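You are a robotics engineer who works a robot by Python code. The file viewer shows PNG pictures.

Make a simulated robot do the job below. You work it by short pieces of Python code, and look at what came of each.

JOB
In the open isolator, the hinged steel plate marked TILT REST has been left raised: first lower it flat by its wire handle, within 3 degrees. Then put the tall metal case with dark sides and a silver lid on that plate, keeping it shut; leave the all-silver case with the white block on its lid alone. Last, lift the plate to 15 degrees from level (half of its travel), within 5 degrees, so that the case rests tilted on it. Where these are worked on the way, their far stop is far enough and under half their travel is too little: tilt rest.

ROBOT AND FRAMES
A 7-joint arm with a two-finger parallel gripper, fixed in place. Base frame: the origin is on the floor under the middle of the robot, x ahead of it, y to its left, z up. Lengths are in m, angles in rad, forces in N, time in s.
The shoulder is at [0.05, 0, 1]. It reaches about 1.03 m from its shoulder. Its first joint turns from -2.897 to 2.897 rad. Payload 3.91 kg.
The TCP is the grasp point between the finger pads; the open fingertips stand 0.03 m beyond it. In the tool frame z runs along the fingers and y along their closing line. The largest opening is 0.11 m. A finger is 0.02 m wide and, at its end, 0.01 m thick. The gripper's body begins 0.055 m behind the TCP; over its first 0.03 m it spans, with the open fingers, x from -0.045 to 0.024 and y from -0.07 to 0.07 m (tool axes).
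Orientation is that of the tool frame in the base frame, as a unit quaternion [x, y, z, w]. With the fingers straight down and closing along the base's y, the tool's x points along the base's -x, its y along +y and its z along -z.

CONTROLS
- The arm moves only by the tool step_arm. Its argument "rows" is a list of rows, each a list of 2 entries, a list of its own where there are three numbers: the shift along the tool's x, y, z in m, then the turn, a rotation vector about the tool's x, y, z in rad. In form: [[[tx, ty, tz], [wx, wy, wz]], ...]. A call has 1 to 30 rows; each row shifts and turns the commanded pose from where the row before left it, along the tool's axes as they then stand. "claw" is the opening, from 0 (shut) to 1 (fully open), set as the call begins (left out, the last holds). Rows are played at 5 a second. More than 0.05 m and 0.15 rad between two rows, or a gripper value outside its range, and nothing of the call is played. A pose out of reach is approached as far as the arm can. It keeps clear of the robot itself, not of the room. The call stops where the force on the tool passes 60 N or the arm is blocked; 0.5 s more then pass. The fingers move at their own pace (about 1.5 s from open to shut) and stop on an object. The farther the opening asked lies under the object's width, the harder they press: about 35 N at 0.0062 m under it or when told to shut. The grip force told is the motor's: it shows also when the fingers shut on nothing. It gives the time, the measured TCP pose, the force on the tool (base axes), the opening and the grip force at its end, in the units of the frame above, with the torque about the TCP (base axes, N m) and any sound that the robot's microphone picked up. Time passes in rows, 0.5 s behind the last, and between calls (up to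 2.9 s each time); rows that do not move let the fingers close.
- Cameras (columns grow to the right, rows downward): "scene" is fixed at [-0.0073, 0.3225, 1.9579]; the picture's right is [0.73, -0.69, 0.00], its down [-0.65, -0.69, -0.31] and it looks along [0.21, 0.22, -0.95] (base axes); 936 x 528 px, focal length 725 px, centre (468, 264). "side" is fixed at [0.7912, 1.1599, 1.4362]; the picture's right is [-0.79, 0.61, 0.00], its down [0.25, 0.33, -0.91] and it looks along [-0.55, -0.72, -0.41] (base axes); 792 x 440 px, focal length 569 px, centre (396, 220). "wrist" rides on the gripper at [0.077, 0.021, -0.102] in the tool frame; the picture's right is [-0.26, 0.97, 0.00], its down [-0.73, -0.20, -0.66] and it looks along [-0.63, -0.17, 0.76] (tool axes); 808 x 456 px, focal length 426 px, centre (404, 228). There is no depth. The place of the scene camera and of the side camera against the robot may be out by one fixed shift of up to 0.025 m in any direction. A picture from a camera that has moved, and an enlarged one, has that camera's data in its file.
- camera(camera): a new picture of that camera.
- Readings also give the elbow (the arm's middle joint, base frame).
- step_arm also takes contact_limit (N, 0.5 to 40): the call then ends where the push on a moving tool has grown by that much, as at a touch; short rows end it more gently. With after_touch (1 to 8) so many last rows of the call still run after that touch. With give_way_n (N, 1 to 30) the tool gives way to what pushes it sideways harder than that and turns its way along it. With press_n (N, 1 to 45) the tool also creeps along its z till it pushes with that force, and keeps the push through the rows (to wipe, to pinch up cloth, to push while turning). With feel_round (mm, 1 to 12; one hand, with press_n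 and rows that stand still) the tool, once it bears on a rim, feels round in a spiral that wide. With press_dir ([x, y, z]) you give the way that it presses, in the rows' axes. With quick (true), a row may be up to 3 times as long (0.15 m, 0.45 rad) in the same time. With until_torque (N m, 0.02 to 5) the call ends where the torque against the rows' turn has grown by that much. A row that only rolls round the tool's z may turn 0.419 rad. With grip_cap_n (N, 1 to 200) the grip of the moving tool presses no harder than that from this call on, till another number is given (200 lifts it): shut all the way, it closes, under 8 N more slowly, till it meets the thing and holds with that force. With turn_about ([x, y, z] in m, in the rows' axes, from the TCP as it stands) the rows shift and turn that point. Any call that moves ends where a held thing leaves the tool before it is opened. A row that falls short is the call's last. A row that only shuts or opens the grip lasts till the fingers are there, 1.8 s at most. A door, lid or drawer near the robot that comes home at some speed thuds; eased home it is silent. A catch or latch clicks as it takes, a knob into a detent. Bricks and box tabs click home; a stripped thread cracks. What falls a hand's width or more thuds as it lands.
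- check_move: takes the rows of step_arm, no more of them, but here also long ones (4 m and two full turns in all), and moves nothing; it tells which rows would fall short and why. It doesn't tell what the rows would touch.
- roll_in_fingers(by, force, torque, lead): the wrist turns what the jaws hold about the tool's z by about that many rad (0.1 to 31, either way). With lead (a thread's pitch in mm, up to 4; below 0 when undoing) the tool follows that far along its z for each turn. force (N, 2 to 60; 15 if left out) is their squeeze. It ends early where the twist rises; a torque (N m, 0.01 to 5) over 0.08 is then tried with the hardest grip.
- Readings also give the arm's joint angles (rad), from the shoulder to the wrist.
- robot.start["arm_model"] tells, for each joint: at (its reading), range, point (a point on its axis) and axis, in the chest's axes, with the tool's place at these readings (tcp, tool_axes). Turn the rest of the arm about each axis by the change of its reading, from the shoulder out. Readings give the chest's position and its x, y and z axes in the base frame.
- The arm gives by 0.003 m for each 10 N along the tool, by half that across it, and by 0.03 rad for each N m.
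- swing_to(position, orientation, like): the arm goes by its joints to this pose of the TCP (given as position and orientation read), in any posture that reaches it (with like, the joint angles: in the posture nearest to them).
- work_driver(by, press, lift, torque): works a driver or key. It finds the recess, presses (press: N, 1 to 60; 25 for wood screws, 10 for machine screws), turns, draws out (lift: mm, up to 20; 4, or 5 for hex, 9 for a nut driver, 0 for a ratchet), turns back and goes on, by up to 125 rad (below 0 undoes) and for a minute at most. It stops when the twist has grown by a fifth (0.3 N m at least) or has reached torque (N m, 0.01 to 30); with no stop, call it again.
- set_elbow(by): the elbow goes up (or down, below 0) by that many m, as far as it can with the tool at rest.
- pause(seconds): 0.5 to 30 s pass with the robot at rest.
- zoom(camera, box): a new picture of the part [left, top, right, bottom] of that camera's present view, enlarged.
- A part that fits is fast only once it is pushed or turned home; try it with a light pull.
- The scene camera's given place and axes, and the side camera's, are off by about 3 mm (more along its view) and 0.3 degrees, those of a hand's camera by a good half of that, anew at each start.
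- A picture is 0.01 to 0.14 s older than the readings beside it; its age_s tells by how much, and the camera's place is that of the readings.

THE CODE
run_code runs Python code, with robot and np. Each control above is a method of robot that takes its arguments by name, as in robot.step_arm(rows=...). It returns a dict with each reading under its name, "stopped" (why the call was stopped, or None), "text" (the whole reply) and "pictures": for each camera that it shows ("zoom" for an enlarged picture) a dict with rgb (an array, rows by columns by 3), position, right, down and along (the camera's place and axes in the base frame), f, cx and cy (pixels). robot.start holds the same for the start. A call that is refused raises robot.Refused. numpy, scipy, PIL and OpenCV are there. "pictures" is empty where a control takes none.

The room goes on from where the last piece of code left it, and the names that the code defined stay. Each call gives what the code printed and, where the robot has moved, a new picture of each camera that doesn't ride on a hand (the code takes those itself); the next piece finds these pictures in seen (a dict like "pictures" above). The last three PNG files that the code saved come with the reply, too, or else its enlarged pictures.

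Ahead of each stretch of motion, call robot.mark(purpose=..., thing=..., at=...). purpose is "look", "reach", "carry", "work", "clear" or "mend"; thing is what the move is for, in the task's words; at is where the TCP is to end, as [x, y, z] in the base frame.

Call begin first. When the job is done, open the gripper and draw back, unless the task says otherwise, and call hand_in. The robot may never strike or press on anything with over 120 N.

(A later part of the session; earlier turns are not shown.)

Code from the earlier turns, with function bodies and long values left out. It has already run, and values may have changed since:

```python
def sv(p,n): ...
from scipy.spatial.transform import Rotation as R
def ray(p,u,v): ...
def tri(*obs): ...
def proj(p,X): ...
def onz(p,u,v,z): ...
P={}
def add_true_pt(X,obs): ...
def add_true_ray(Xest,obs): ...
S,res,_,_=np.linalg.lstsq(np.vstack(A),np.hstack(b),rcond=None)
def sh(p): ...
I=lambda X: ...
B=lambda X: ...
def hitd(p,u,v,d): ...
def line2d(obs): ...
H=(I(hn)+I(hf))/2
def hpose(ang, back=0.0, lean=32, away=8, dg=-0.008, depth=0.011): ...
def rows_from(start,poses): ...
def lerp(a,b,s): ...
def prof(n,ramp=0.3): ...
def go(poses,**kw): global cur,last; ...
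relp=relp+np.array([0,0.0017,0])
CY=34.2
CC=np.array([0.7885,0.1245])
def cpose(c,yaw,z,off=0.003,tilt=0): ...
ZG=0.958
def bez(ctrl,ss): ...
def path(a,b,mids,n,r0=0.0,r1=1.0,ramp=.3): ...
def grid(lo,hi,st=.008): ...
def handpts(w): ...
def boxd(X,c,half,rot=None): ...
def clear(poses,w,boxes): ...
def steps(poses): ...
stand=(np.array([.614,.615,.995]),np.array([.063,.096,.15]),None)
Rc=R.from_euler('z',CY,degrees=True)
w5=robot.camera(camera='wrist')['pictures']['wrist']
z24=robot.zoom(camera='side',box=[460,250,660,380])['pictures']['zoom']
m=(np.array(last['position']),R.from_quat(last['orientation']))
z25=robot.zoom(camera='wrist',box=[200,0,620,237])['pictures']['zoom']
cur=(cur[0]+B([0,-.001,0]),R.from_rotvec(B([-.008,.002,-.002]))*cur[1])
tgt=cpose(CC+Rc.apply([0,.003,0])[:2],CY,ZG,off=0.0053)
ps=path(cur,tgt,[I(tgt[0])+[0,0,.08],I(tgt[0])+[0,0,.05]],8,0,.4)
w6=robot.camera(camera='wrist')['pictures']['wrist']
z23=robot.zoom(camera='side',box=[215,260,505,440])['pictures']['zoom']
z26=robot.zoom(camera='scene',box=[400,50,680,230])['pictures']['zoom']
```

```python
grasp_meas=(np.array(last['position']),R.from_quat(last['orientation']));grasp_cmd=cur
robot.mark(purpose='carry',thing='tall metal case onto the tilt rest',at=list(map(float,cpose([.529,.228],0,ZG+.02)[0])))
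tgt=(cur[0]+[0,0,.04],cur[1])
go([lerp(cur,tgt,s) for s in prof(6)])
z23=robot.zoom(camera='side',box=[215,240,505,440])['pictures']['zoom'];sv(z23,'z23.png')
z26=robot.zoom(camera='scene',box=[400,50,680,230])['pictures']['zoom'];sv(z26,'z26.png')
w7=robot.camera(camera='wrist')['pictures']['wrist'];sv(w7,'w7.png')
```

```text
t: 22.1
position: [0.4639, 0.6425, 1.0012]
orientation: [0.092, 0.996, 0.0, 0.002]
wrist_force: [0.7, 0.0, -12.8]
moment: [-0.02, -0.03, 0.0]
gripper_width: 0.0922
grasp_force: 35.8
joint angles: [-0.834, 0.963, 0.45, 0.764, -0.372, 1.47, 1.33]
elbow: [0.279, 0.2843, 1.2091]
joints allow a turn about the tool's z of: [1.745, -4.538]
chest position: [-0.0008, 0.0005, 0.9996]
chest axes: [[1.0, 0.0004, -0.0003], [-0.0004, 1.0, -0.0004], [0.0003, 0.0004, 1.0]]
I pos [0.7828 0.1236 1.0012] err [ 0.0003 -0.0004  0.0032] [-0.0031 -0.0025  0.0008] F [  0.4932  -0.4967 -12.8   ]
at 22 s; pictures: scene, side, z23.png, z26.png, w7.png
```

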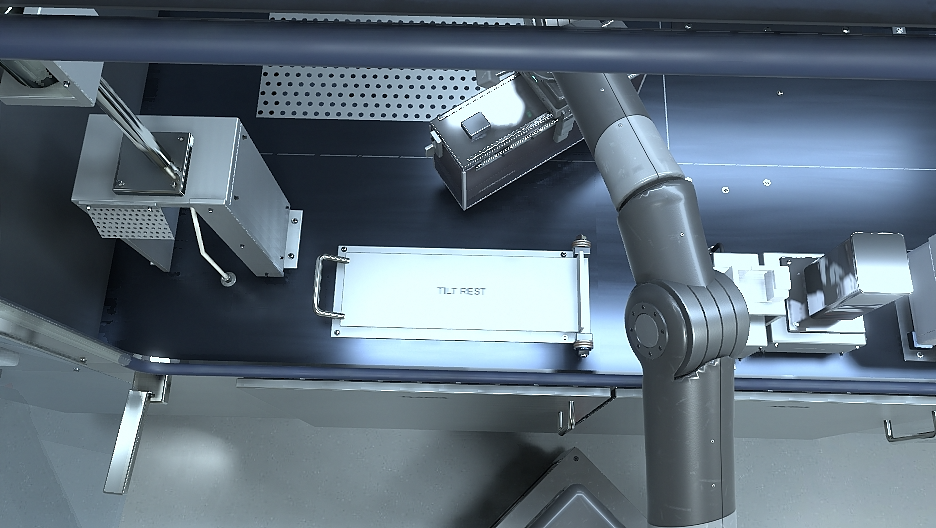

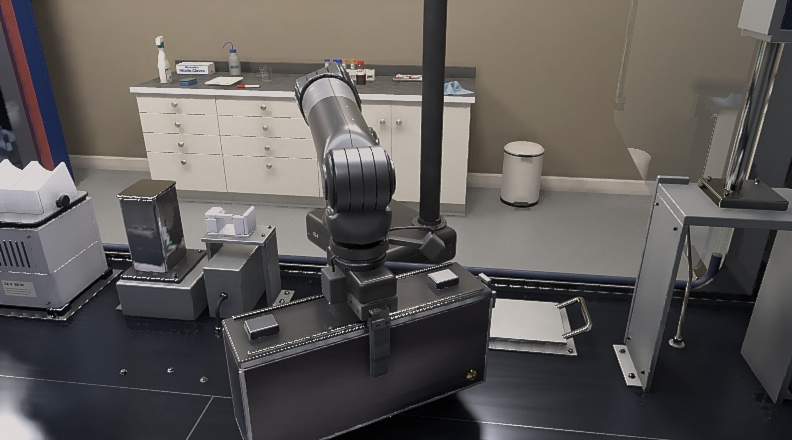

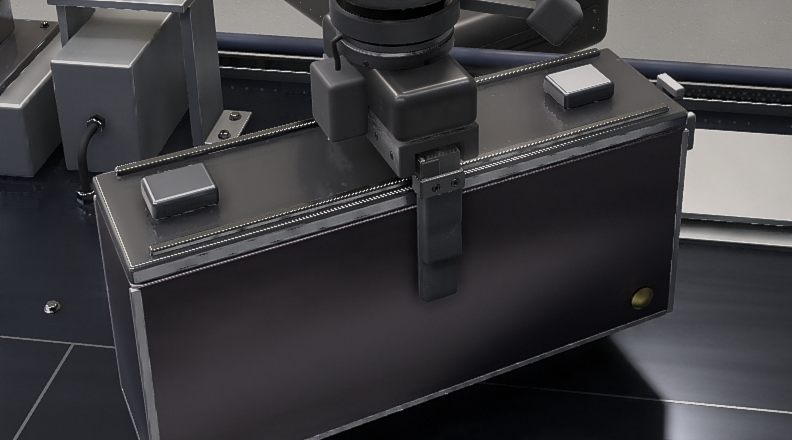

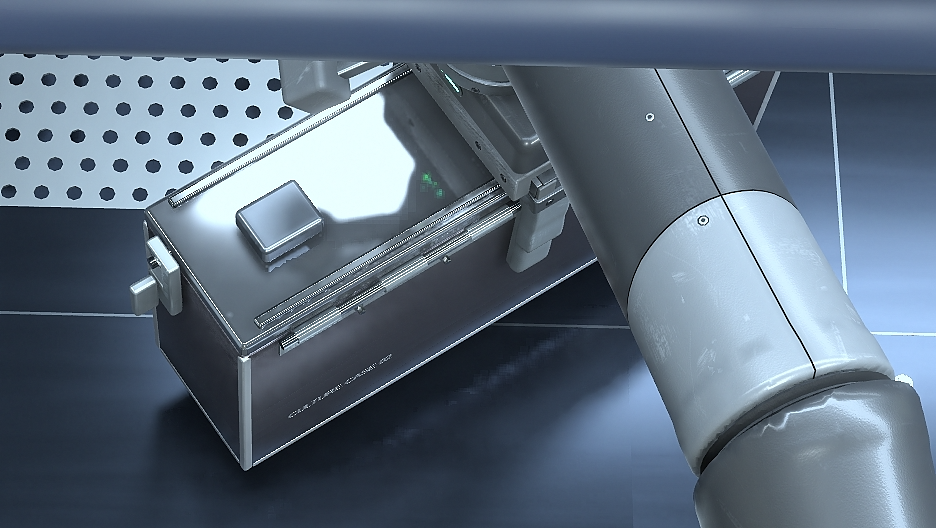

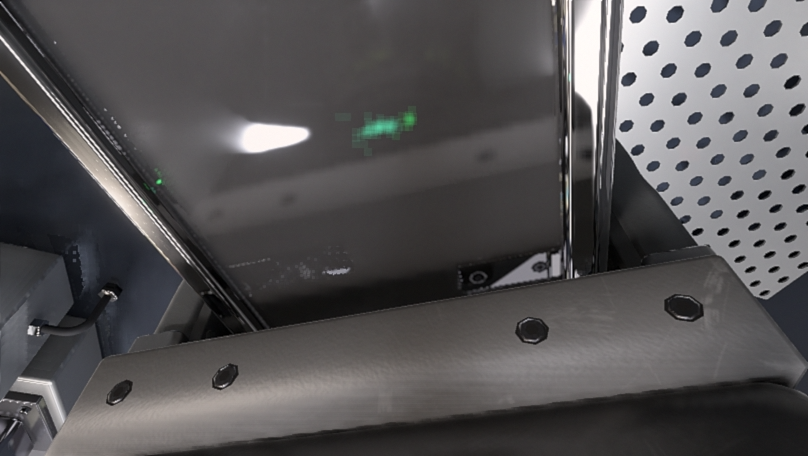

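```python
tgt=cpose([.5293,.231+.003],0,ZG+.057,off=0.0045)
ps=path(cur,tgt,[I(cur[0])+[-.03,.015,.045],I(tgt[0])+[.04,-.005,.03]],15,0.02,.92,.35)
print(steps(ps));print(np.array([I(p) for p,r in ps])[:,2]-ZG+.847)
go(ps)
z27=robot.zoom(camera='side',box=[320,160,620,370])['pictures']['zoom'];sv(z27,'z27.png')
z28=robot.zoom(camera='scene',box=[300,200,620,380])['pictures']['zoom'];sv(z28,'z28.png')
z29=robot.zoom(camera='side',box=[320,255,452,328])['pictures']['zoom'];sv(z29,'z29.png')
```

```text
[0.0298 0.0845]
[0.8892 0.8949 0.902  0.9091 0.9154 0.9201 0.9228 0.924  0.9237 0.9217 0.9184 0.9141 0.9095 0.9056 0.904 ]
t: 25.4
position: [0.203, 0.5364, 1.0169]
orientation: [0.384, 0.923, 0.0, 0.001]
wrist_force: [-0.4, -1.1, -13.3]
moment: [-0.07, 0.02, -0.03]
gripper_width: 0.0922
grasp_force: 35.9
joint angles: [-0.953, 0.393, 0.436, 1.702, -0.187, 1.089, 2.234]
elbow: [0.1466, 0.1686, 1.374]
joints allow a turn about the tool's z of: [0.873, -5.934]
chest position: [-0.0009, 0.0005, 0.9996]
chest axes: [[1.0, 0.0004, -0.0001], [-0.0004, 1.0, -0.0003], [0.0001, 0.0003, 1.0]]
I pos [0.5237 0.2339 1.0169] err [-0.0011 -0.0001  0.0019] [-0.0018 -0.0008 -0.0066] F [ -1.0624  -0.4913 -13.3   ]
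at 25 s; pictures: scene, side, z27.png, z28.png, z29.png
```

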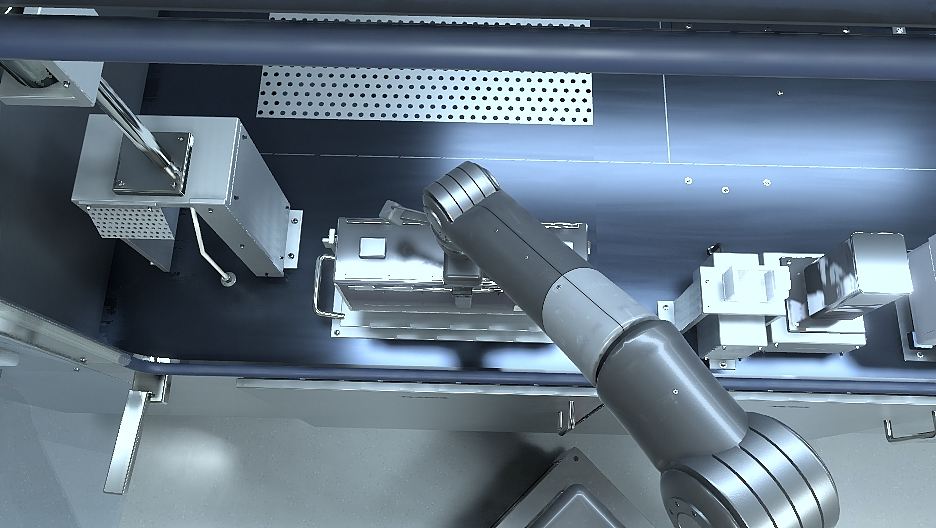

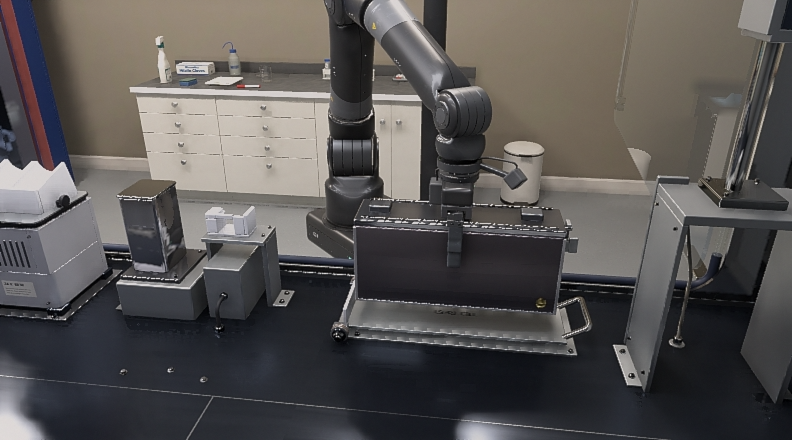

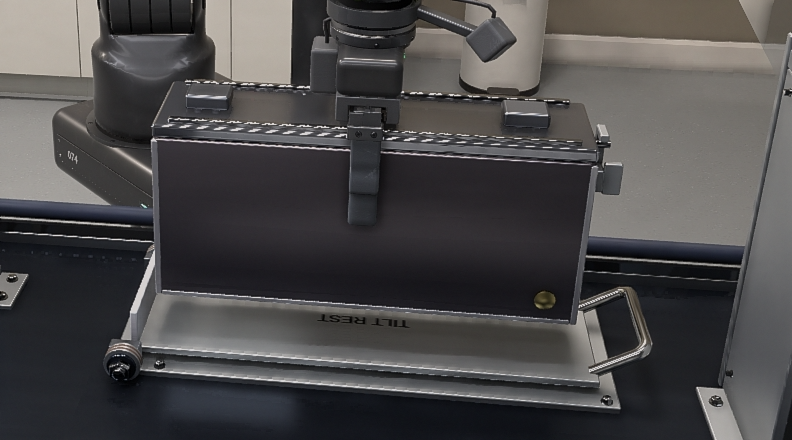

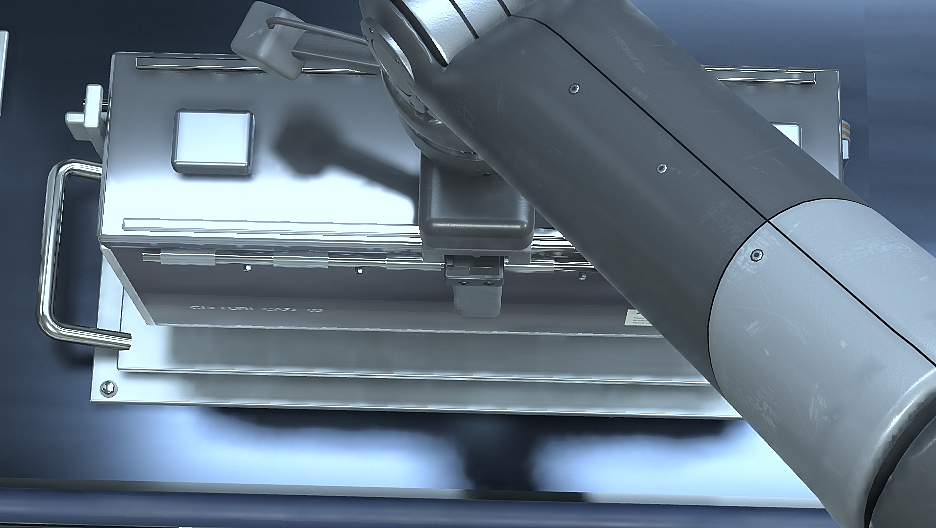

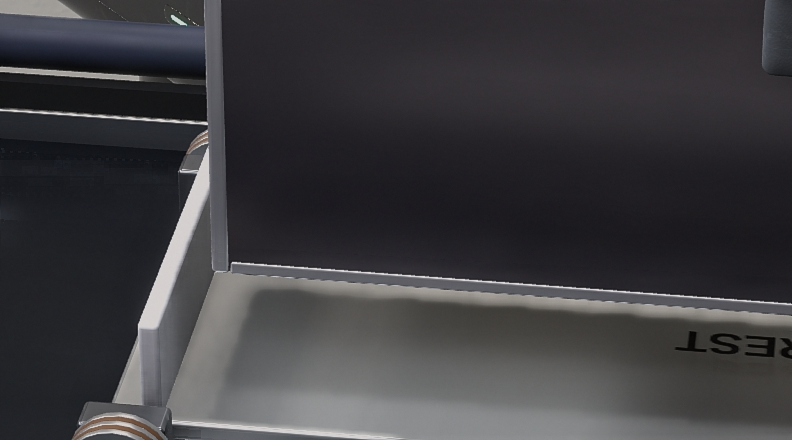

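```python
for n,obs in [('top latch near',[(sh(z28),100,236),(sh(z27),584,105)]),('top latch far',[(sh(z28),113,54),(sh(z27),597,149)]),('top end far',[(sh(z28),838,70),(sh(z27),153,125)]),('tab',[(sh(z28),67,118),(sh(z27),622,164)])]:
    x,e=tri(*obs);print(n,I(x),e)
print('bot end far',hitd(sh(z29),214,270,.572),'bot latch far',hitd(sh(z27),576,324,.572))
print('lip top',hitd(sh(z29),159,328,.5885),'plate',hitd(sh(z29),180,422,.5885),hitd(sh(z27),598,381,.5885))
print('bot latch near',I(onz(sh(z28),147,324,.904)))
```

```text
top latch near [0.4875 0.399  1.0553] [0.0016, 0.0016]
top latch far [0.5725 0.3985 1.0569] [0.0003, 0.0003]
top end far [0.5729 0.0706 1.0573] [0.0004, 0.0004]
tab [0.5493 0.422  1.0349] [0.0009, 0.0009]
bot end far [0.572  0.0683 0.9072] bot latch far [0.572  0.401  0.9057]
lip top [0.5885 0.0555 0.8975] plate [0.5885 0.0604 0.8663] [0.5885 0.4202 0.8656]
bot latch near [0.4854 0.3999 0.904 ]
at 25 s; pictures: none, as the robot has not moved
```

```python
a0=cur
ps=[]
for i in range(1,11):
    u=min(1,i/6)
    ps.append((a0[0]+B([0,-.009*u,-.0046*i]),a0[1]))
go(ps,contact_limit=12)
z27=robot.zoom(camera='side',box=[320,160,620,370])['pictures']['zoom'];sv(z27,'z27.png')
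z29=robot.zoom(camera='side',box=[320,275,452,348])['pictures']['zoom'];sv(z29,'z29.png')
z30=robot.zoom(camera='side',box=[480,285,612,358])['pictures']['zoom'];sv(z30,'z30.png')
```

```text
STOPPED stopped in row 10: the force on the tool changed by as much as was asked; the commanded pose now lies on the row's line, as far along as the tool got
t: 28.2
position: [0.2099, 0.5311, 0.9778]
orientation: [0.383, 0.924, 0.001, 0.0]
wrist_force: [-0.5, -0.1, -11.6]
moment: [-0.09, -0.2, 0.01]
gripper_width: 0.0922
grasp_force: 34.9
joint angles: [-0.949, 0.424, 0.417, 1.761, -0.201, 0.997, 2.231]
elbow: [0.1584, 0.1744, 1.3669]
joints allow a turn about the tool's z of: [0.873, -5.934]
chest position: [-0.0009, 0.0005, 0.9996]
chest axes: [[1.0, 0.0004, -0.0001], [-0.0004, 1.0, -0.0003], [0.0001, 0.0003, 1.0]]
stopped in row 10: the force on the tool changed by as much as was asked; the commanded pose now lies on the row's line, as far along as the tool got
I pos [0.5248 0.2253 0.9778] err [-0.      0.0003  0.0088] [ 0.0008 -0.0018 -0.004 ] F [ -0.4233   0.2843 -11.6   ]
at 28 s; pictures: scene, side, z27.png, z29.png, z30.png
```

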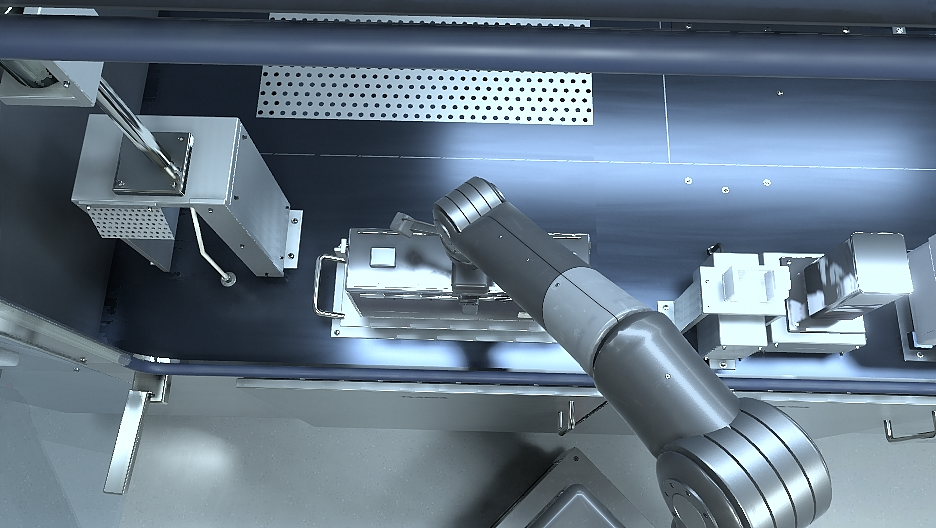

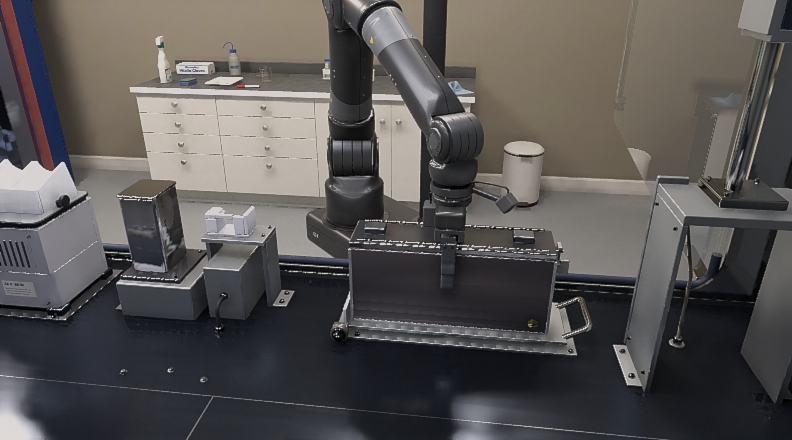

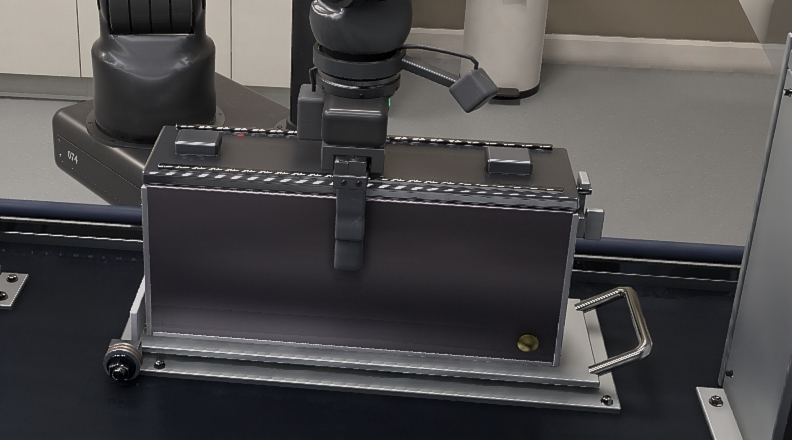

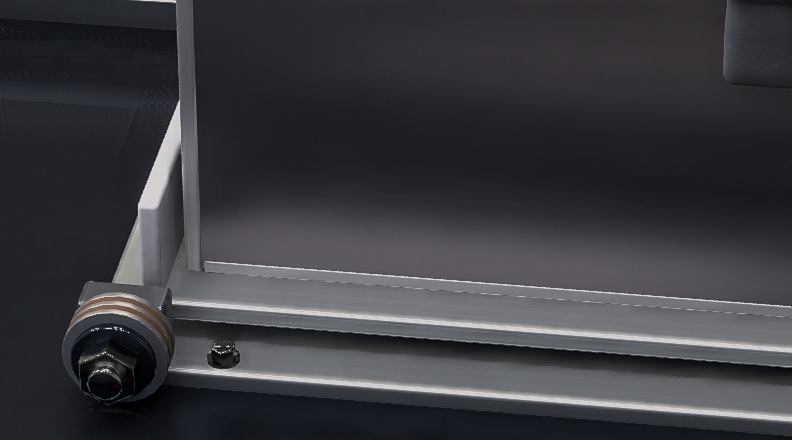

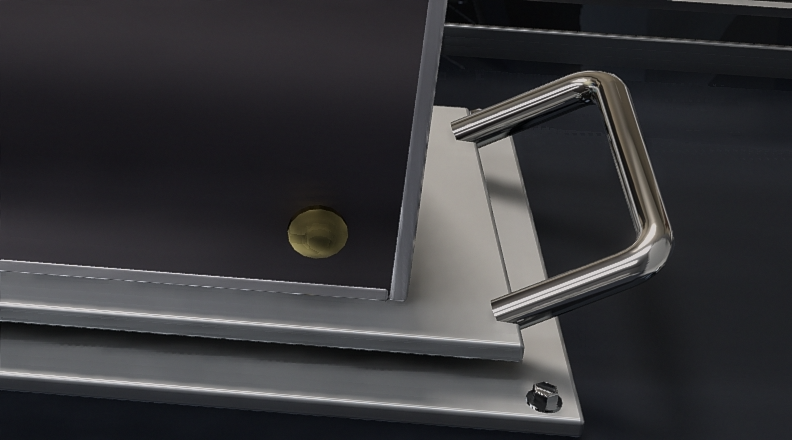

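```python
def bx(lo,hi): lo=np.array(lo);hi=np.array(hi);return ((lo+hi)/2,(hi-lo)/2,None)
boxes={'stand':stand,'case':bx([.486,.059,.867],[.574,.392,1.02]),'hinge':bx([.478,.075,.99],[.49,.375,1.012]),'latch':bx([.535,.39,.97],[.565,.414,1.026]),'block':bx([.515,.32,1.02],[.545,.36,1.032]),'seal':bx([.37,-.5,.8],[.42,.8,.87])}
for away,lean in [(8,32),(10,32),(12,35),(14,35),(12,38)]:
    print(away,lean,clear([hpose(0,b,lean=lean,away=away) for b in (0,.02,.04,.06,.08)],.03,boxes))
up=(cur[0]+[0,0,.085],cur[1])
HK=dict(lean=35,away=12)
tgt=hpose(0,.05,**HK)
save=cur;cur=up
ps2=path(up,tgt,[I(up[0])+[-.01,.02,.05],[.44,.45,1.13],I(hpose(0,.19,**HK)[0])],18,.04,.85,.25)
print(steps(ps2),clear(ps2[:4],.11,boxes),clear(ps2[2:8],.07,boxes),clear(ps2[6:],.03,boxes))
print(np.array([I(p) for p,r in ps2]))
cur=save
print(robot.check_move(rows=rows_from(cur,[up]+ps2+[hpose(0,**HK),hpose(15,**HK),hpose(15,.12,**HK)]))['text'])
```

```text
8 32 {'stand': np.float64(0.0381), 'case': np.float64(0.0143), 'hinge': np.float64(0.0363), 'latch': np.float64(0.0283), 'block': np.float64(0.0639), 'seal': np.float64(0.0393)}
10 32 {'stand': np.float64(0.0379), 'case': np.float64(0.0166), 'hinge': np.float64(0.0393), 'latch': np.float64(0.028), 'block': np.float64(0.0664), 'seal': np.float64(0.0376)}
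12 35 {'stand': np.float64(0.0382), 'case': np.float64(0.0186), 'hinge': np.float64(0.0423), 'latch': np.float64(0.0315), 'block': np.float64(0.0711), 'seal': np.float64(0.0283)}
14 35 {'stand': np.float64(0.038), 'case': np.float64(0.0209), 'hinge': np.float64(0.0451), 'latch': np.float64(0.0315), 'block': np.float64(0.0733), 'seal': np.float64(0.0266)}
12 38 {'stand': np.float64(0.0387), 'case': np.float64(0.0187), 'hinge': np.float64(0.0423), 'latch': np.float64(0.0351), 'block': np.float64(0.0734), 'seal': np.float64(0.0207)}
[0.0291 0.1968] {'stand': np.float64(0.1401), 'case': np.float64(0.0165), 'hinge': np.float64(0.0251), 'latch': np.float64(0.1153), 'block': np.float64(0.053), 'seal': np.float64(0.1701)} {'stand': np.float64(0.1034), 'case': np.float64(0.0316), 'hinge': np.float64(0.0392), 'latch': np.float64(0.0506), 'block': np.float64(0.037), 'seal': np.float64(0.1883)} {'stand': np.float64(0.0491), 'case': np.float64(0.0319), 'hinge': np.float64(0.0469), 'latch': np.float64(0.0508), 'block': np.float64(0.0403), 'seal': np.float64(0.0727)}
[[0.5241 0.2267 1.0656]
 [0.5216 0.2325 1.0729]
 [0.5165 0.245  1.0817]
 [0.5088 0.2645 1.09  ]
 [0.4984 0.2909 1.0964]
 [0.4879 0.3179 1.0993]
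 [0.4775 0.345  1.0991]
 [0.4673 0.372  1.0958]
 [0.4579 0.3985 1.0886]
 [0.4498 0.4237 1.0768]
 [0.4447 0.446  1.059 ]
 [0.4444 0.4625 1.0353]
 [0.4501 0.4713 1.0083]
 [0.4606 0.4736 0.9814]
 [0.4712 0.4723 0.9614]
 [0.4796 0.4704 0.9478]
 [0.485  0.4689 0.9399]
 [0.4868 0.4684 0.9373]]
every row is in reach
at 28 s; pictures: scene, side
```

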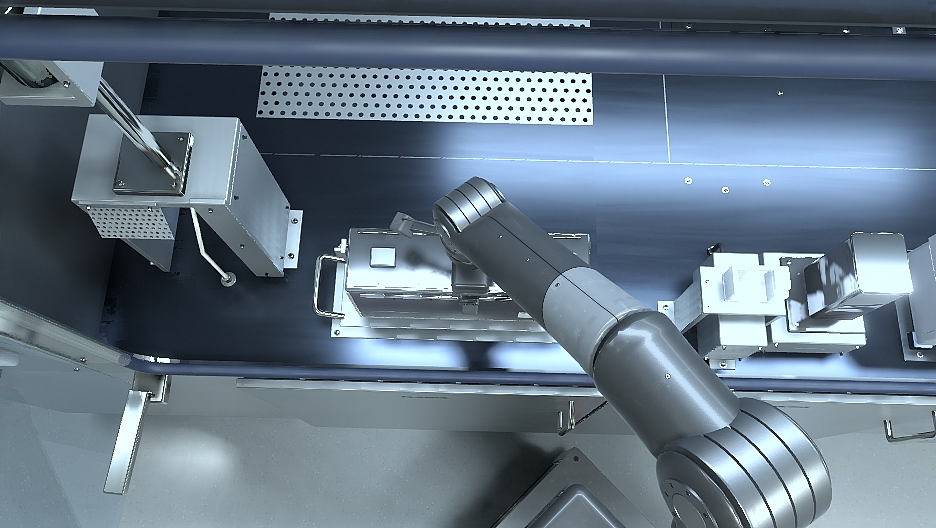

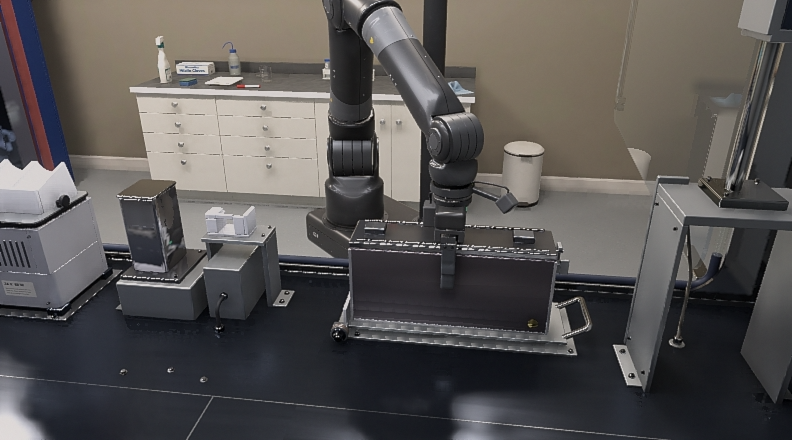

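```python
HK=dict(lean=32,away=12)
cur=(cur[0],R.from_rotvec(B([0,-.001,-.003]))*a0[1])
up=(cur[0]+[0,0,.087],cur[1])
robot.mark(purpose='clear',thing='tall metal case on the tilt rest',at=list(map(float,up[0])))
go([(cur[0]+[0,0,-.0015],cur[1])]*2,claw=1.0)
assert last['gripper_width']>.107
go([lerp(cur,up,s) for s in prof(5)])
assert not last['stopped']
tgt=hpose(0,.045,**HK)
ps2=path(up,tgt,[I(up[0])+[-.01,.02,.05],[.44,.45,1.13],I(hpose(0,.19,**HK)[0])],22,.0,.93,.22)
print(steps(ps2),clear(ps2[:4],.11,boxes),clear(ps2[2:9],.08,boxes),clear(ps2[7:],.035,boxes))
robot.mark(purpose='reach',thing='wire handle of the tilt rest',at=list(map(float,hpose(0,**HK)[0])))
go(ps2,claw=0.26)
w8=robot.camera(camera='wrist')['pictures']['wrist'];sv(w8,'w8.png')
z27=robot.zoom(camera='side',box=[320,160,680,370])['pictures']['zoom'];sv(z27,'z27.png')
for d in (0.486,0.53,0.572): print(proj(w8,B([d,*(H+relp)[1:]])))
```

```text
t: 29.1
position: [0.2088, 0.531, 0.9774]
orientation: [0.383, 0.924, 0.001, 0.001]
wrist_force: [0.0, 0.2, 0.2]
moment: [0.0, -0.02, 0.01]
gripper_width: 0.1102
grasp_force: 0.0
joint angles: [-0.951, 0.426, 0.417, 1.761, -0.202, 0.995, 2.231]
elbow: [0.1561, 0.1751, 1.367]
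joints allow a turn about the tool's z of: [0.873, -5.934]
chest position: [-0.001, 0.0003, 0.9996]
chest axes: [[1.0, 0.0004, 0.0], [-0.0004, 1.0, -0.0001], [0.0, 0.0001, 1.0]]
I pos [0.5239 0.226  0.9774] err [-0.0008  0.0007  0.0011] [-0.0011 -0.0016 -0.001 ] F [0.1419 0.1409 0.2   ]
t: 30.5
position: [0.2103, 0.5305, 1.0651]
orientation: [0.383, 0.924, 0.001, 0.001]
wrist_force: [-0.7, -0.5, -0.8]
moment: [-0.01, 0.0, 0.0]
gripper_width: 0.1102
grasp_force: 0.1
joint angles: [-0.939, 0.342, 0.431, 1.644, -0.152, 1.187, 2.189]
elbow: [0.1391, 0.1497, 1.3828]
joints allow a turn about the tool's z of: [0.873, -5.934]
chest position: [-0.001, 0.0003, 0.9996]
chest axes: [[1.0, 0.0004, -0.0001], [-0.0004, 1.0, -0.0001], [0.0001, 0.0001, 1.0]]
I pos [0.5246 0.2246 1.0651] err [-0.0001 -0.0007  0.0003] [-0.0011 -0.0016 -0.001 ] F [-0.848   0.1444 -0.8   ]
[0.0231 0.1341] {'stand': np.float64(0.1516), 'case': np.float64(0.0178), 'hinge': np.float64(0.0263), 'latch': np.float64(0.1266), 'block': np.float64(0.0631), 'seal': np.float64(0.1713)} {'stand': np.float64(0.1055), 'case': np.float64(0.0301), 'hinge': np.float64(0.0373), 'latch': np.float64(0.0485), 'block': np.float64(0.0378), 'seal': np.float64(0.1858)} {'stand': np.float64(0.0447), 'case': np.float64(0.0296), 'hinge': np.float64(0.0455), 'latch': np.float64(0.0461), 'block': np.float64(0.0401), 'seal': np.float64(0.0756)}
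t: 35.3
position: [0.0144, 0.6771, 0.9356]
orientation: [-0.395, 0.871, 0.013, 0.291]
wrist_force: [-0.9, 0.1, -0.1]
moment: [0.05, 0.06, -0.02]
gripper_width: 0.0289
grasp_force: 0.1
joint angles: [-1.438, 0.728, 0.522, 1.52, -1.072, 1.124, 1.555]
elbow: [0.0729, 0.306, 1.2882]
joints allow a turn about the tool's z of: [1.571, -4.538]
chest position: [-0.001, 0.0003, 0.9996]
chest axes: [[1.0, 0.0004, 0.0], [-0.0004, 1.0, -0.0001], [0.0, 0.0001, 1.0]]
I pos [0.4906 0.4669 0.9356] err [-0.0016 -0.0009  0.0007] [0.0006 0.0011 0.0024] F [-0.5632  0.7091 -0.1   ]
[383.1143  66.0904]
[410.7811 131.7942]
[427.4388 171.3533]
at 35 s; pictures: scene, side, w8.png, z27.png
```

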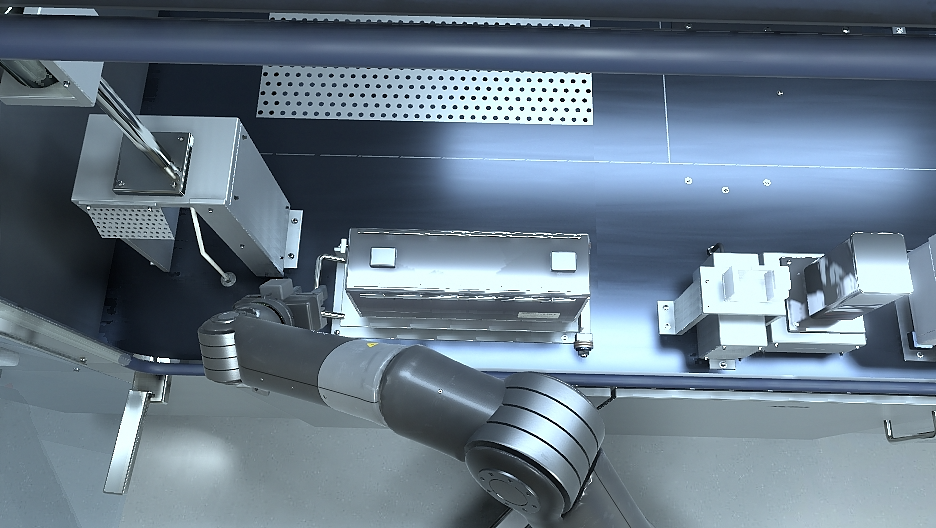

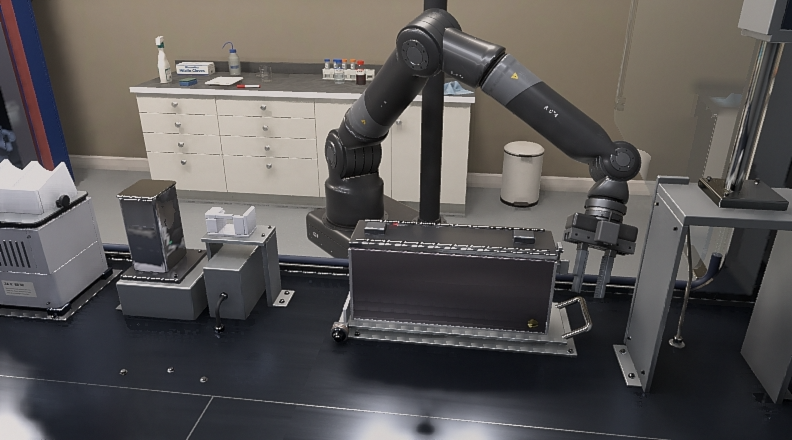

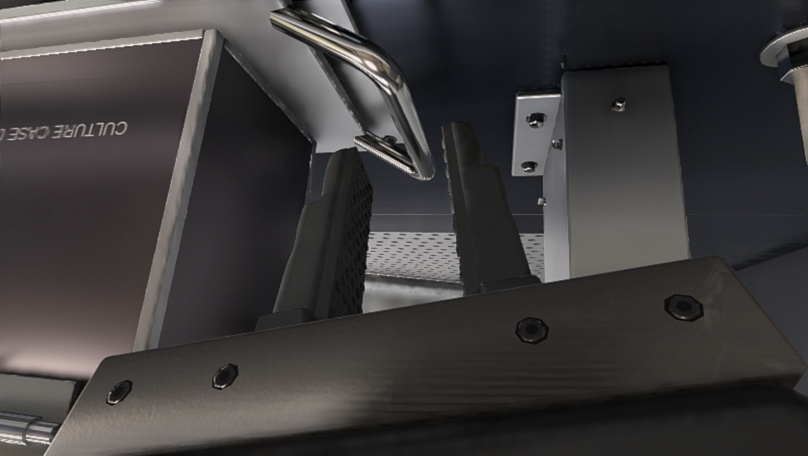

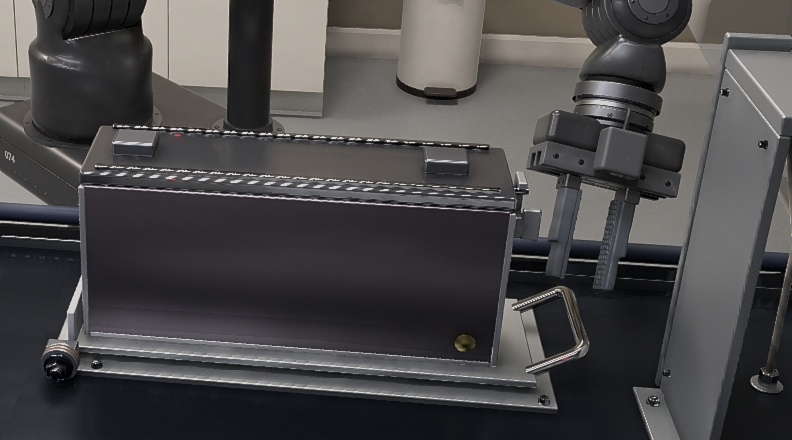

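```python
tgt=hpose(0,**HK)
go([lerp(cur,tgt,s) for s in prof(5)])
assert not last['stopped']
go([cur],claw=0.0)
w9=robot.camera(camera='wrist')['pictures']['wrist'];sv(w9,'w9.png')
z27=robot.zoom(camera='side',box=[460,220,700,370])['pictures']['zoom'];sv(z27,'z27.png')
```

```text
t: 36.5
position: [0.0369, 0.6878, 0.8978]
orientation: [-0.394, 0.872, 0.012, 0.292]
wrist_force: [-0.7, -0.4, 0.3]
moment: [0.0, -0.02, 0.01]
gripper_width: 0.0289
grasp_force: 0.1
joint angles: [-1.428, 0.787, 0.487, 1.513, -1.112, 1.066, 1.573]
elbow: [0.0785, 0.321, 1.2717]
joints allow a turn about the tool's z of: [1.571, -4.538]
chest position: [-0.001, 0.0003, 0.9996]
chest axes: [[1.0, 0.0004, 0.0], [-0.0004, 1.0, -0.0001], [0.0, 0.0001, 1.0]]
I pos [0.514  0.4585 0.8978] err [-0.002  -0.0014  0.0002] [-0.0011  0.0001 -0.0007] F [-0.7771  0.2148  0.3   ]
t: 37.5
position: [0.0364, 0.6882, 0.8974]
orientation: [-0.391, 0.873, 0.012, 0.292]
wrist_force: [-1.8, 1.9, -0.3]
mean force: [-0.8, 0.92, -0.17]
moment: [0.04, -0.06, -0.33]
gripper_width: 0.0102
grasp_force: 35.4
joint angles: [-1.431, 0.789, 0.485, 1.508, -1.11, 1.072, 1.58]
elbow: [0.0749, 0.3203, 1.2693]
joints allow a turn about the tool's z of: [1.571, -4.538]
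chest position: [-0.001, 0.0004, 0.9996]
chest axes: [[1.0, 0.0004, 0.0], [-0.0004, 1.0, -0.0002], [0.0, 0.0002, 1.0]]
I pos [0.514  0.4591 0.8974] err [-0.002  -0.0008 -0.0002] [ 0.0006 -0.0007 -0.0067] F [ 0.0798  2.616  -0.3   ]
at 38 s; pictures: scene, side, w9.png, z27.png
```

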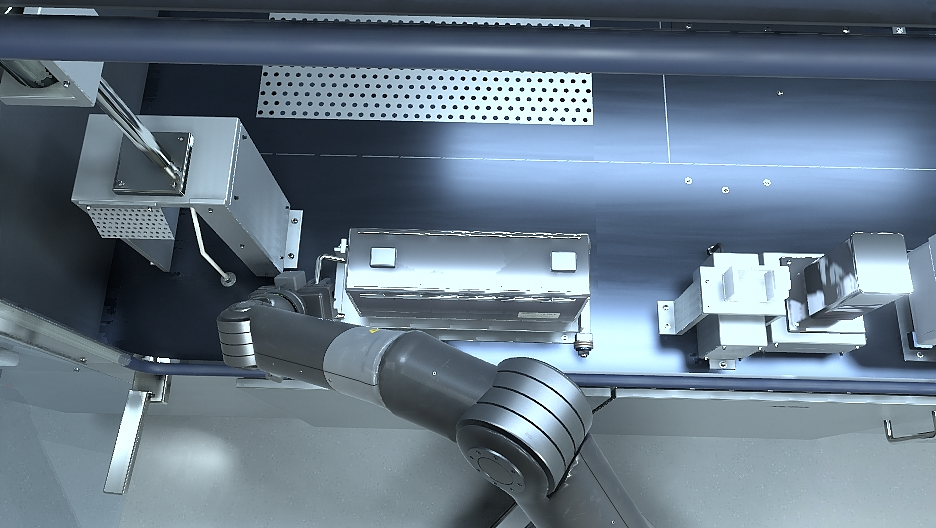

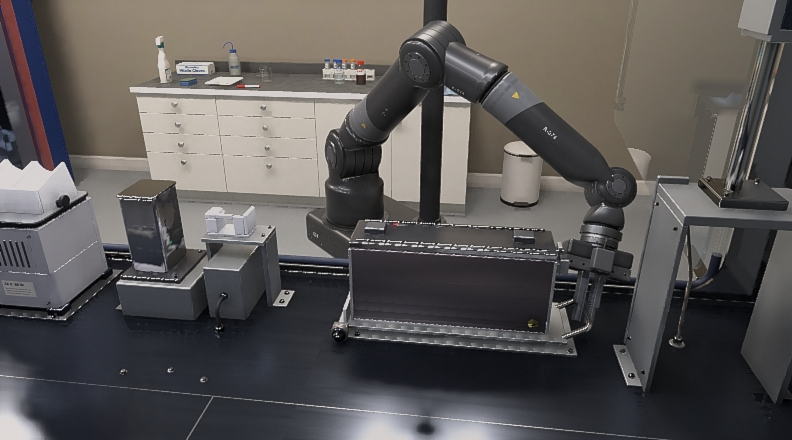

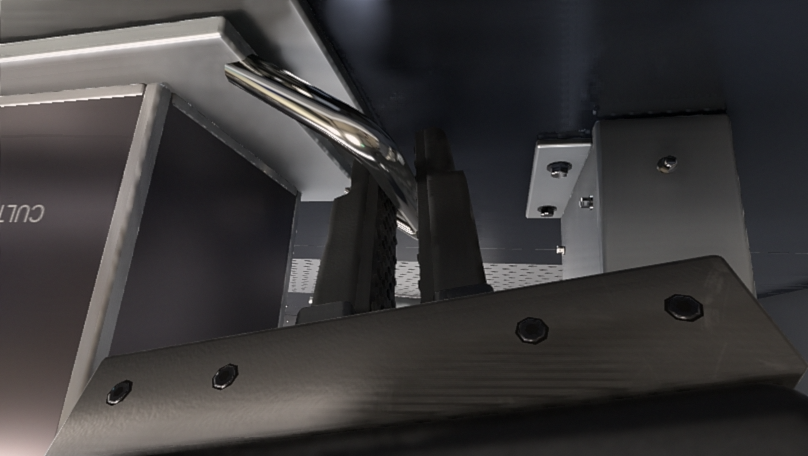

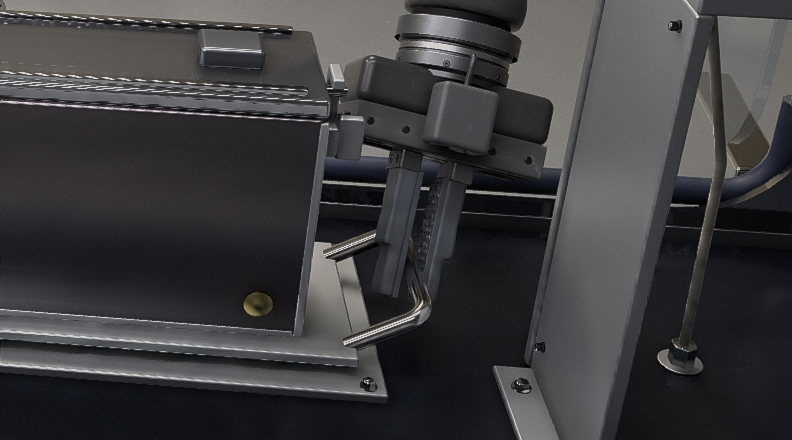

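```python
g0=I(np.array(last['position']))
ang=lambda p:np.degrees(np.arctan2(p[2]-H[2],p[1]-H[1]))
robot.mark(purpose='work',thing='tilt rest: lift it to 15 degrees with the case on it',at=list(map(float,hpose(16,**HK)[0])))
go([hpose(16.4*s,**HK) for s in prof(16)])
print('angle by hand',ang(I(np.array(last['position'])))-ang(g0))
w10=robot.camera(camera='wrist')['pictures']['wrist'];sv(w10,'w10.png')
z31=robot.zoom(camera='side',box=[300,150,660,360])['pictures']['zoom'];sv(z31,'z31.png')
```

```text
t: 41.0
position: [0.0537, 0.6737, 1.0031]
orientation: [-0.357, 0.893, 0.135, 0.238]
wrist_force: [-8.2, 7.9, -19.1]
moment: [0.02, 0.12, -0.38]
gripper_width: 0.0102
grasp_force: 34.6
joint angles: [-1.243, 0.552, 0.602, 1.637, -0.983, 0.874, 1.56]
elbow: [0.1079, 0.241, 1.3443]
joints allow a turn about the tool's z of: [1.571, -4.712]
chest position: [-0.0011, 0.0008, 0.9996]
chest axes: [[1.0, 0.0004, 0.0001], [-0.0004, 1.0, -0.0008], [-0.0001, 0.0008, 1.0]]
heard: click
I pos [0.5159 0.4366 1.0031] err [-0.0001  0.0028 -0.0092] [-0.0055  0.0082 -0.0075] F [ -0.1724  11.3851 -19.1   ]
angle by hand 15.079752502128478
at 41 s; pictures: scene, side, w10.png, z31.png
```

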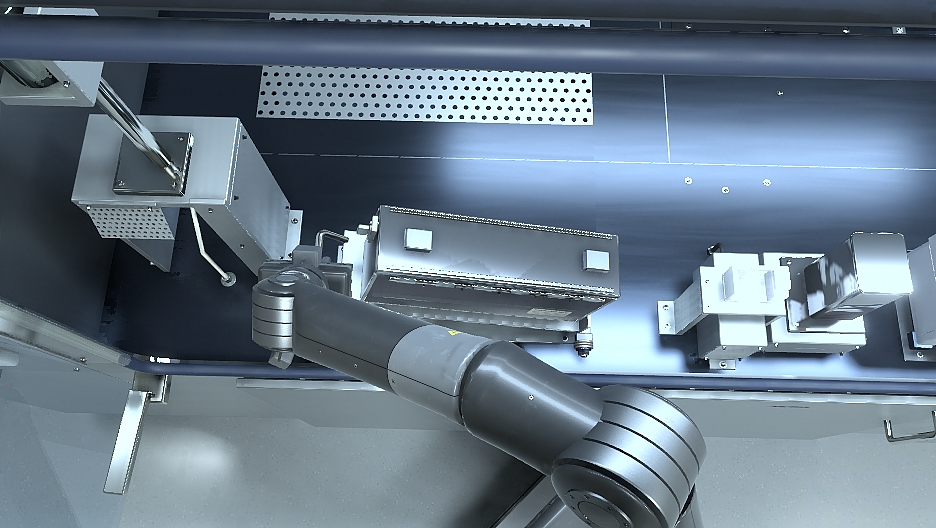

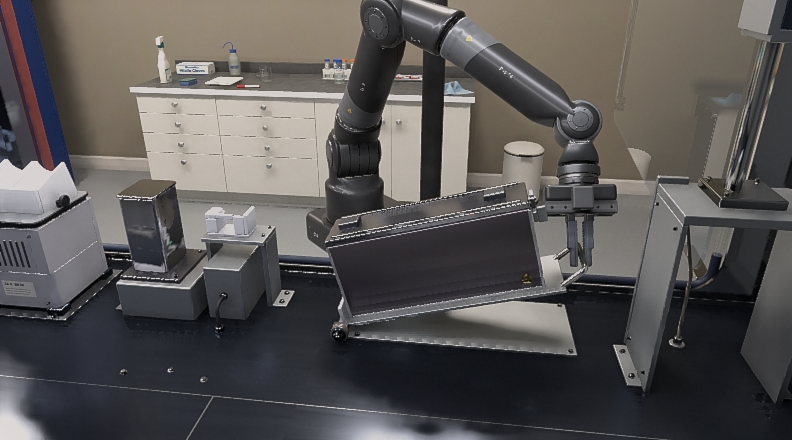

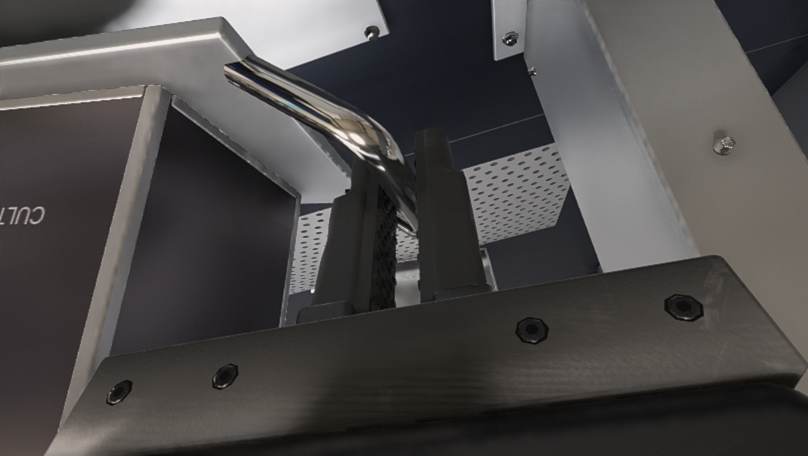

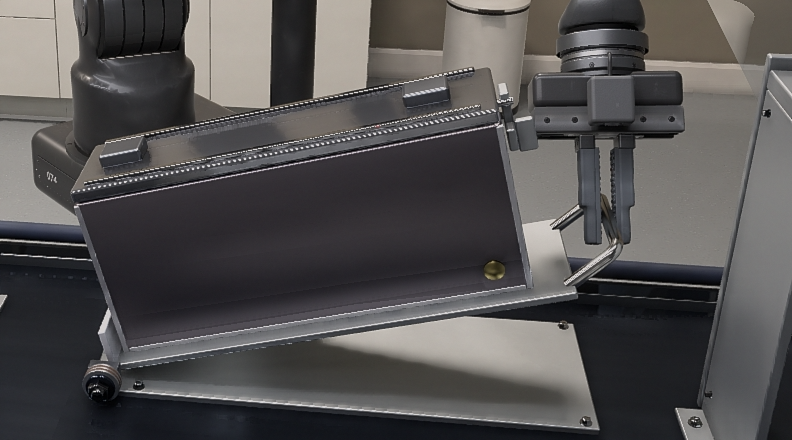

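```python
go([hpose(a,**HK) for a in (16.0,15.55,15.3)])
print('angle by hand',ang(I(np.array(last['position'])))-ang(g0))
z32=robot.zoom(camera='side',box=[480,235,612,308])['pictures']['zoom'];sv(z32,'z32.png')
z33=robot.zoom(camera='scene',box=[290,195,446,283])['pictures']['zoom'];sv(z33,'z33.png')
```

```text
t: 41.8
position: [0.0537, 0.6737, 1.0034]
orientation: [-0.356, 0.893, 0.131, 0.24]
wrist_force: [-0.3, 5.2, -0.2]
moment: [-0.01, 0.21, -0.31]
gripper_width: 0.0102
grasp_force: 35.5
joint angles: [-1.248, 0.553, 0.599, 1.634, -0.988, 0.883, 1.562]
elbow: [0.108, 0.2444, 1.3379]
joints allow a turn about the tool's z of: [1.571, -4.712]
chest position: [-0.001, 0.0004, 0.9996]
chest axes: [[1.0, 0.0004, 0.0], [-0.0004, 1.0, -0.0003], [0.0, 0.0003, 1.0]]
I pos [0.5159 0.4366 1.0034] err [-0.0001 -0.     -0.0015] [ 0.0056  0.0075 -0.0119] F [ 3.4784  3.877  -0.2   ]
angle by hand 15.119040673122605
at 42 s; pictures: scene, side, z32.png, z33.png
```

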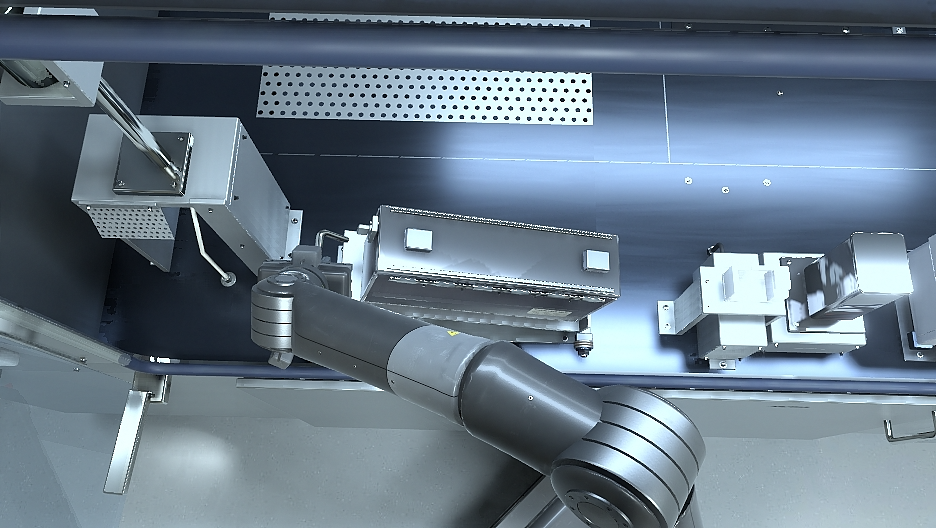

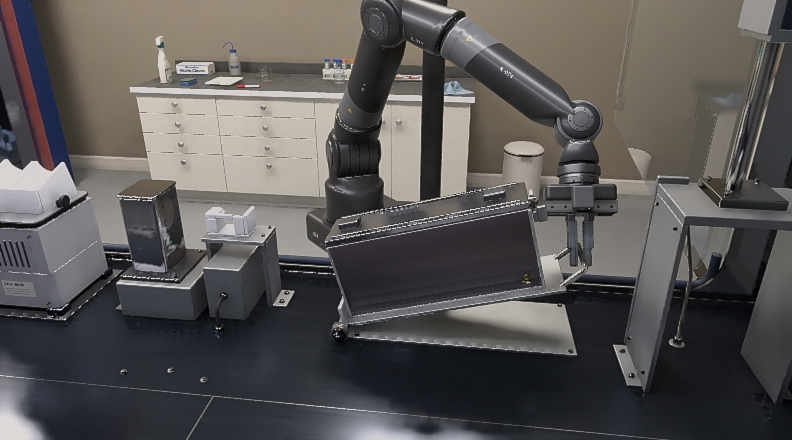

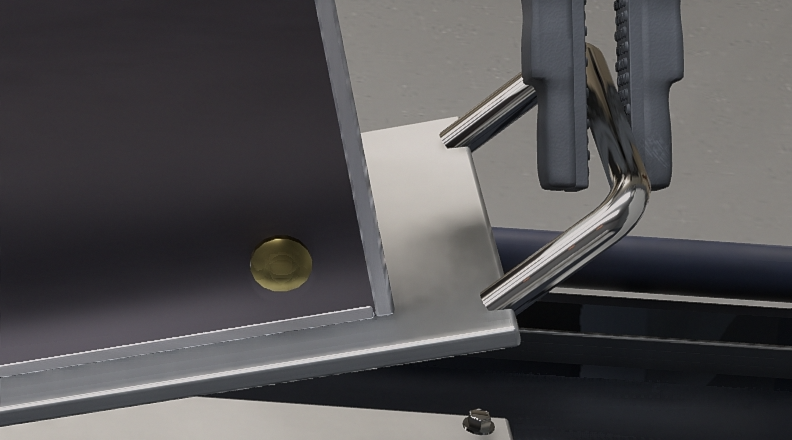

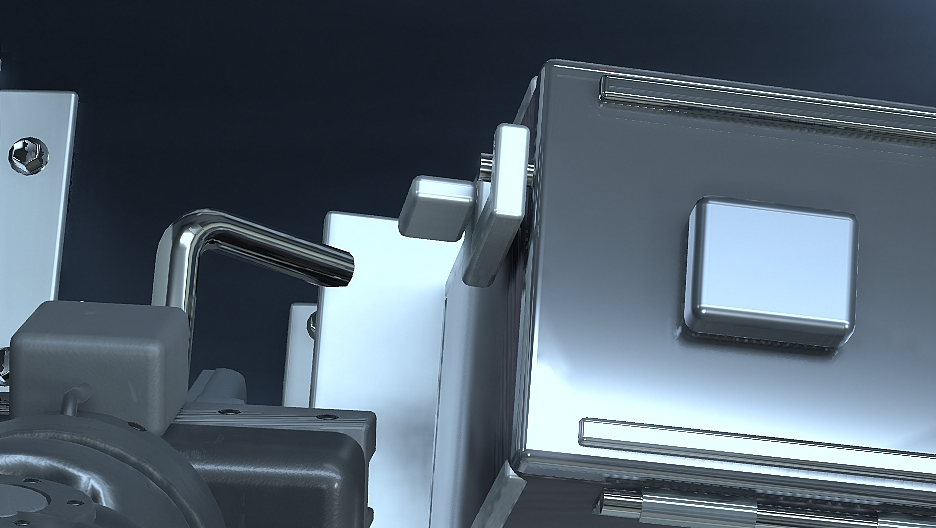

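```python
x,e=tri((sh(z33),327,212),(sh(z32),517,332));a_flat=ang(np.array([0,.4208,.865]))
A=ang(I(x))-a_flat
print(I(x),e,'angle',A,'start',ang(I(P['plate far free']+S))-a_flat)
assert 13.5<A<17
back=hpose(15.2,.2,**HK);back=(back[0]+B([-.05,0,0]),back[1])
robot.mark(purpose='clear',thing='wire handle of the tilt rest',at=list(map(float,back[0])))
go([cur],claw=0.26)
ps=path(cur,back,[I(hpose(15.2,.12,**HK)[0])],9)
print(steps(ps))
go(ps,claw=0.6)
z34=robot.zoom(camera='side',box=[480,235,612,308])['pictures']['zoom'];sv(z34,'z34.png')
z35=robot.zoom(camera='side',box=[300,150,660,360])['pictures']['zoom'];sv(z35,'z35.png')
z36=robot.zoom(camera='scene',box=[290,180,650,380])['pictures']['zoom'];sv(z36,'z36.png')
```

```text
[0.5901 0.4074 0.9636] [0.0005, 0.0005] angle 15.372306743750265 start 30.665125624743524
t: 43.2
position: [0.053, 0.6732, 1.0052]
orientation: [-0.355, 0.894, 0.131, 0.241]
wrist_force: [-0.2, -0.6, 1.2]
mean force: [0.02, 0.17, -0.75]
moment: [0.01, -0.01, 0.03]
gripper_width: 0.029
grasp_force: 0.0
joint angles: [-1.25, 0.553, 0.599, 1.63, -0.988, 0.887, 1.562]
elbow: [0.108, 0.2444, 1.3379]
joints allow a turn about the tool's z of: [1.571, -4.712]
chest position: [-0.001, 0.0003, 0.9996]
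chest axes: [[1.0, 0.0004, 0.0], [-0.0004, 1.0, -0.0001], [0.0, 0.0001, 1.0]]
I pos [0.515  0.4368 1.0052] err [-0.001   0.0001  0.0003] [ 0.0056  0.0061 -0.0146] F [-0.5667 -0.2809  1.2   ]
[0.0365 0.0003]
t: 46.2
position: [-0.0504, 0.5563, 1.1744]
orientation: [-0.363, 0.89, 0.129, 0.242]
wrist_force: [-0.3, -0.9, 0.0]
moment: [-0.01, 0.01, -0.01]
gripper_width: 0.0659
grasp_force: 0.2
joint angles: [-1.272, 0.202, 0.749, 1.663, -0.702, 1.157, 1.456]
elbow: [0.0587, 0.116, 1.4074]
joints allow a turn about the tool's z of: [1.571, -4.712]
chest position: [-0.001, 0.0003, 0.9996]
chest axes: [[1.0, 0.0004, 0.0], [-0.0004, 1.0, -0.0001], [0.0, 0.0001, 1.0]]
I pos [0.3592 0.4278 1.1744] err [-0.0008  0.0004  0.0008] [-0.0018  0.005   0.0013] F [-0.85   -0.4213  0.    ]
at 46 s; pictures: scene, side, z34.png, z35.png, z36.png
```

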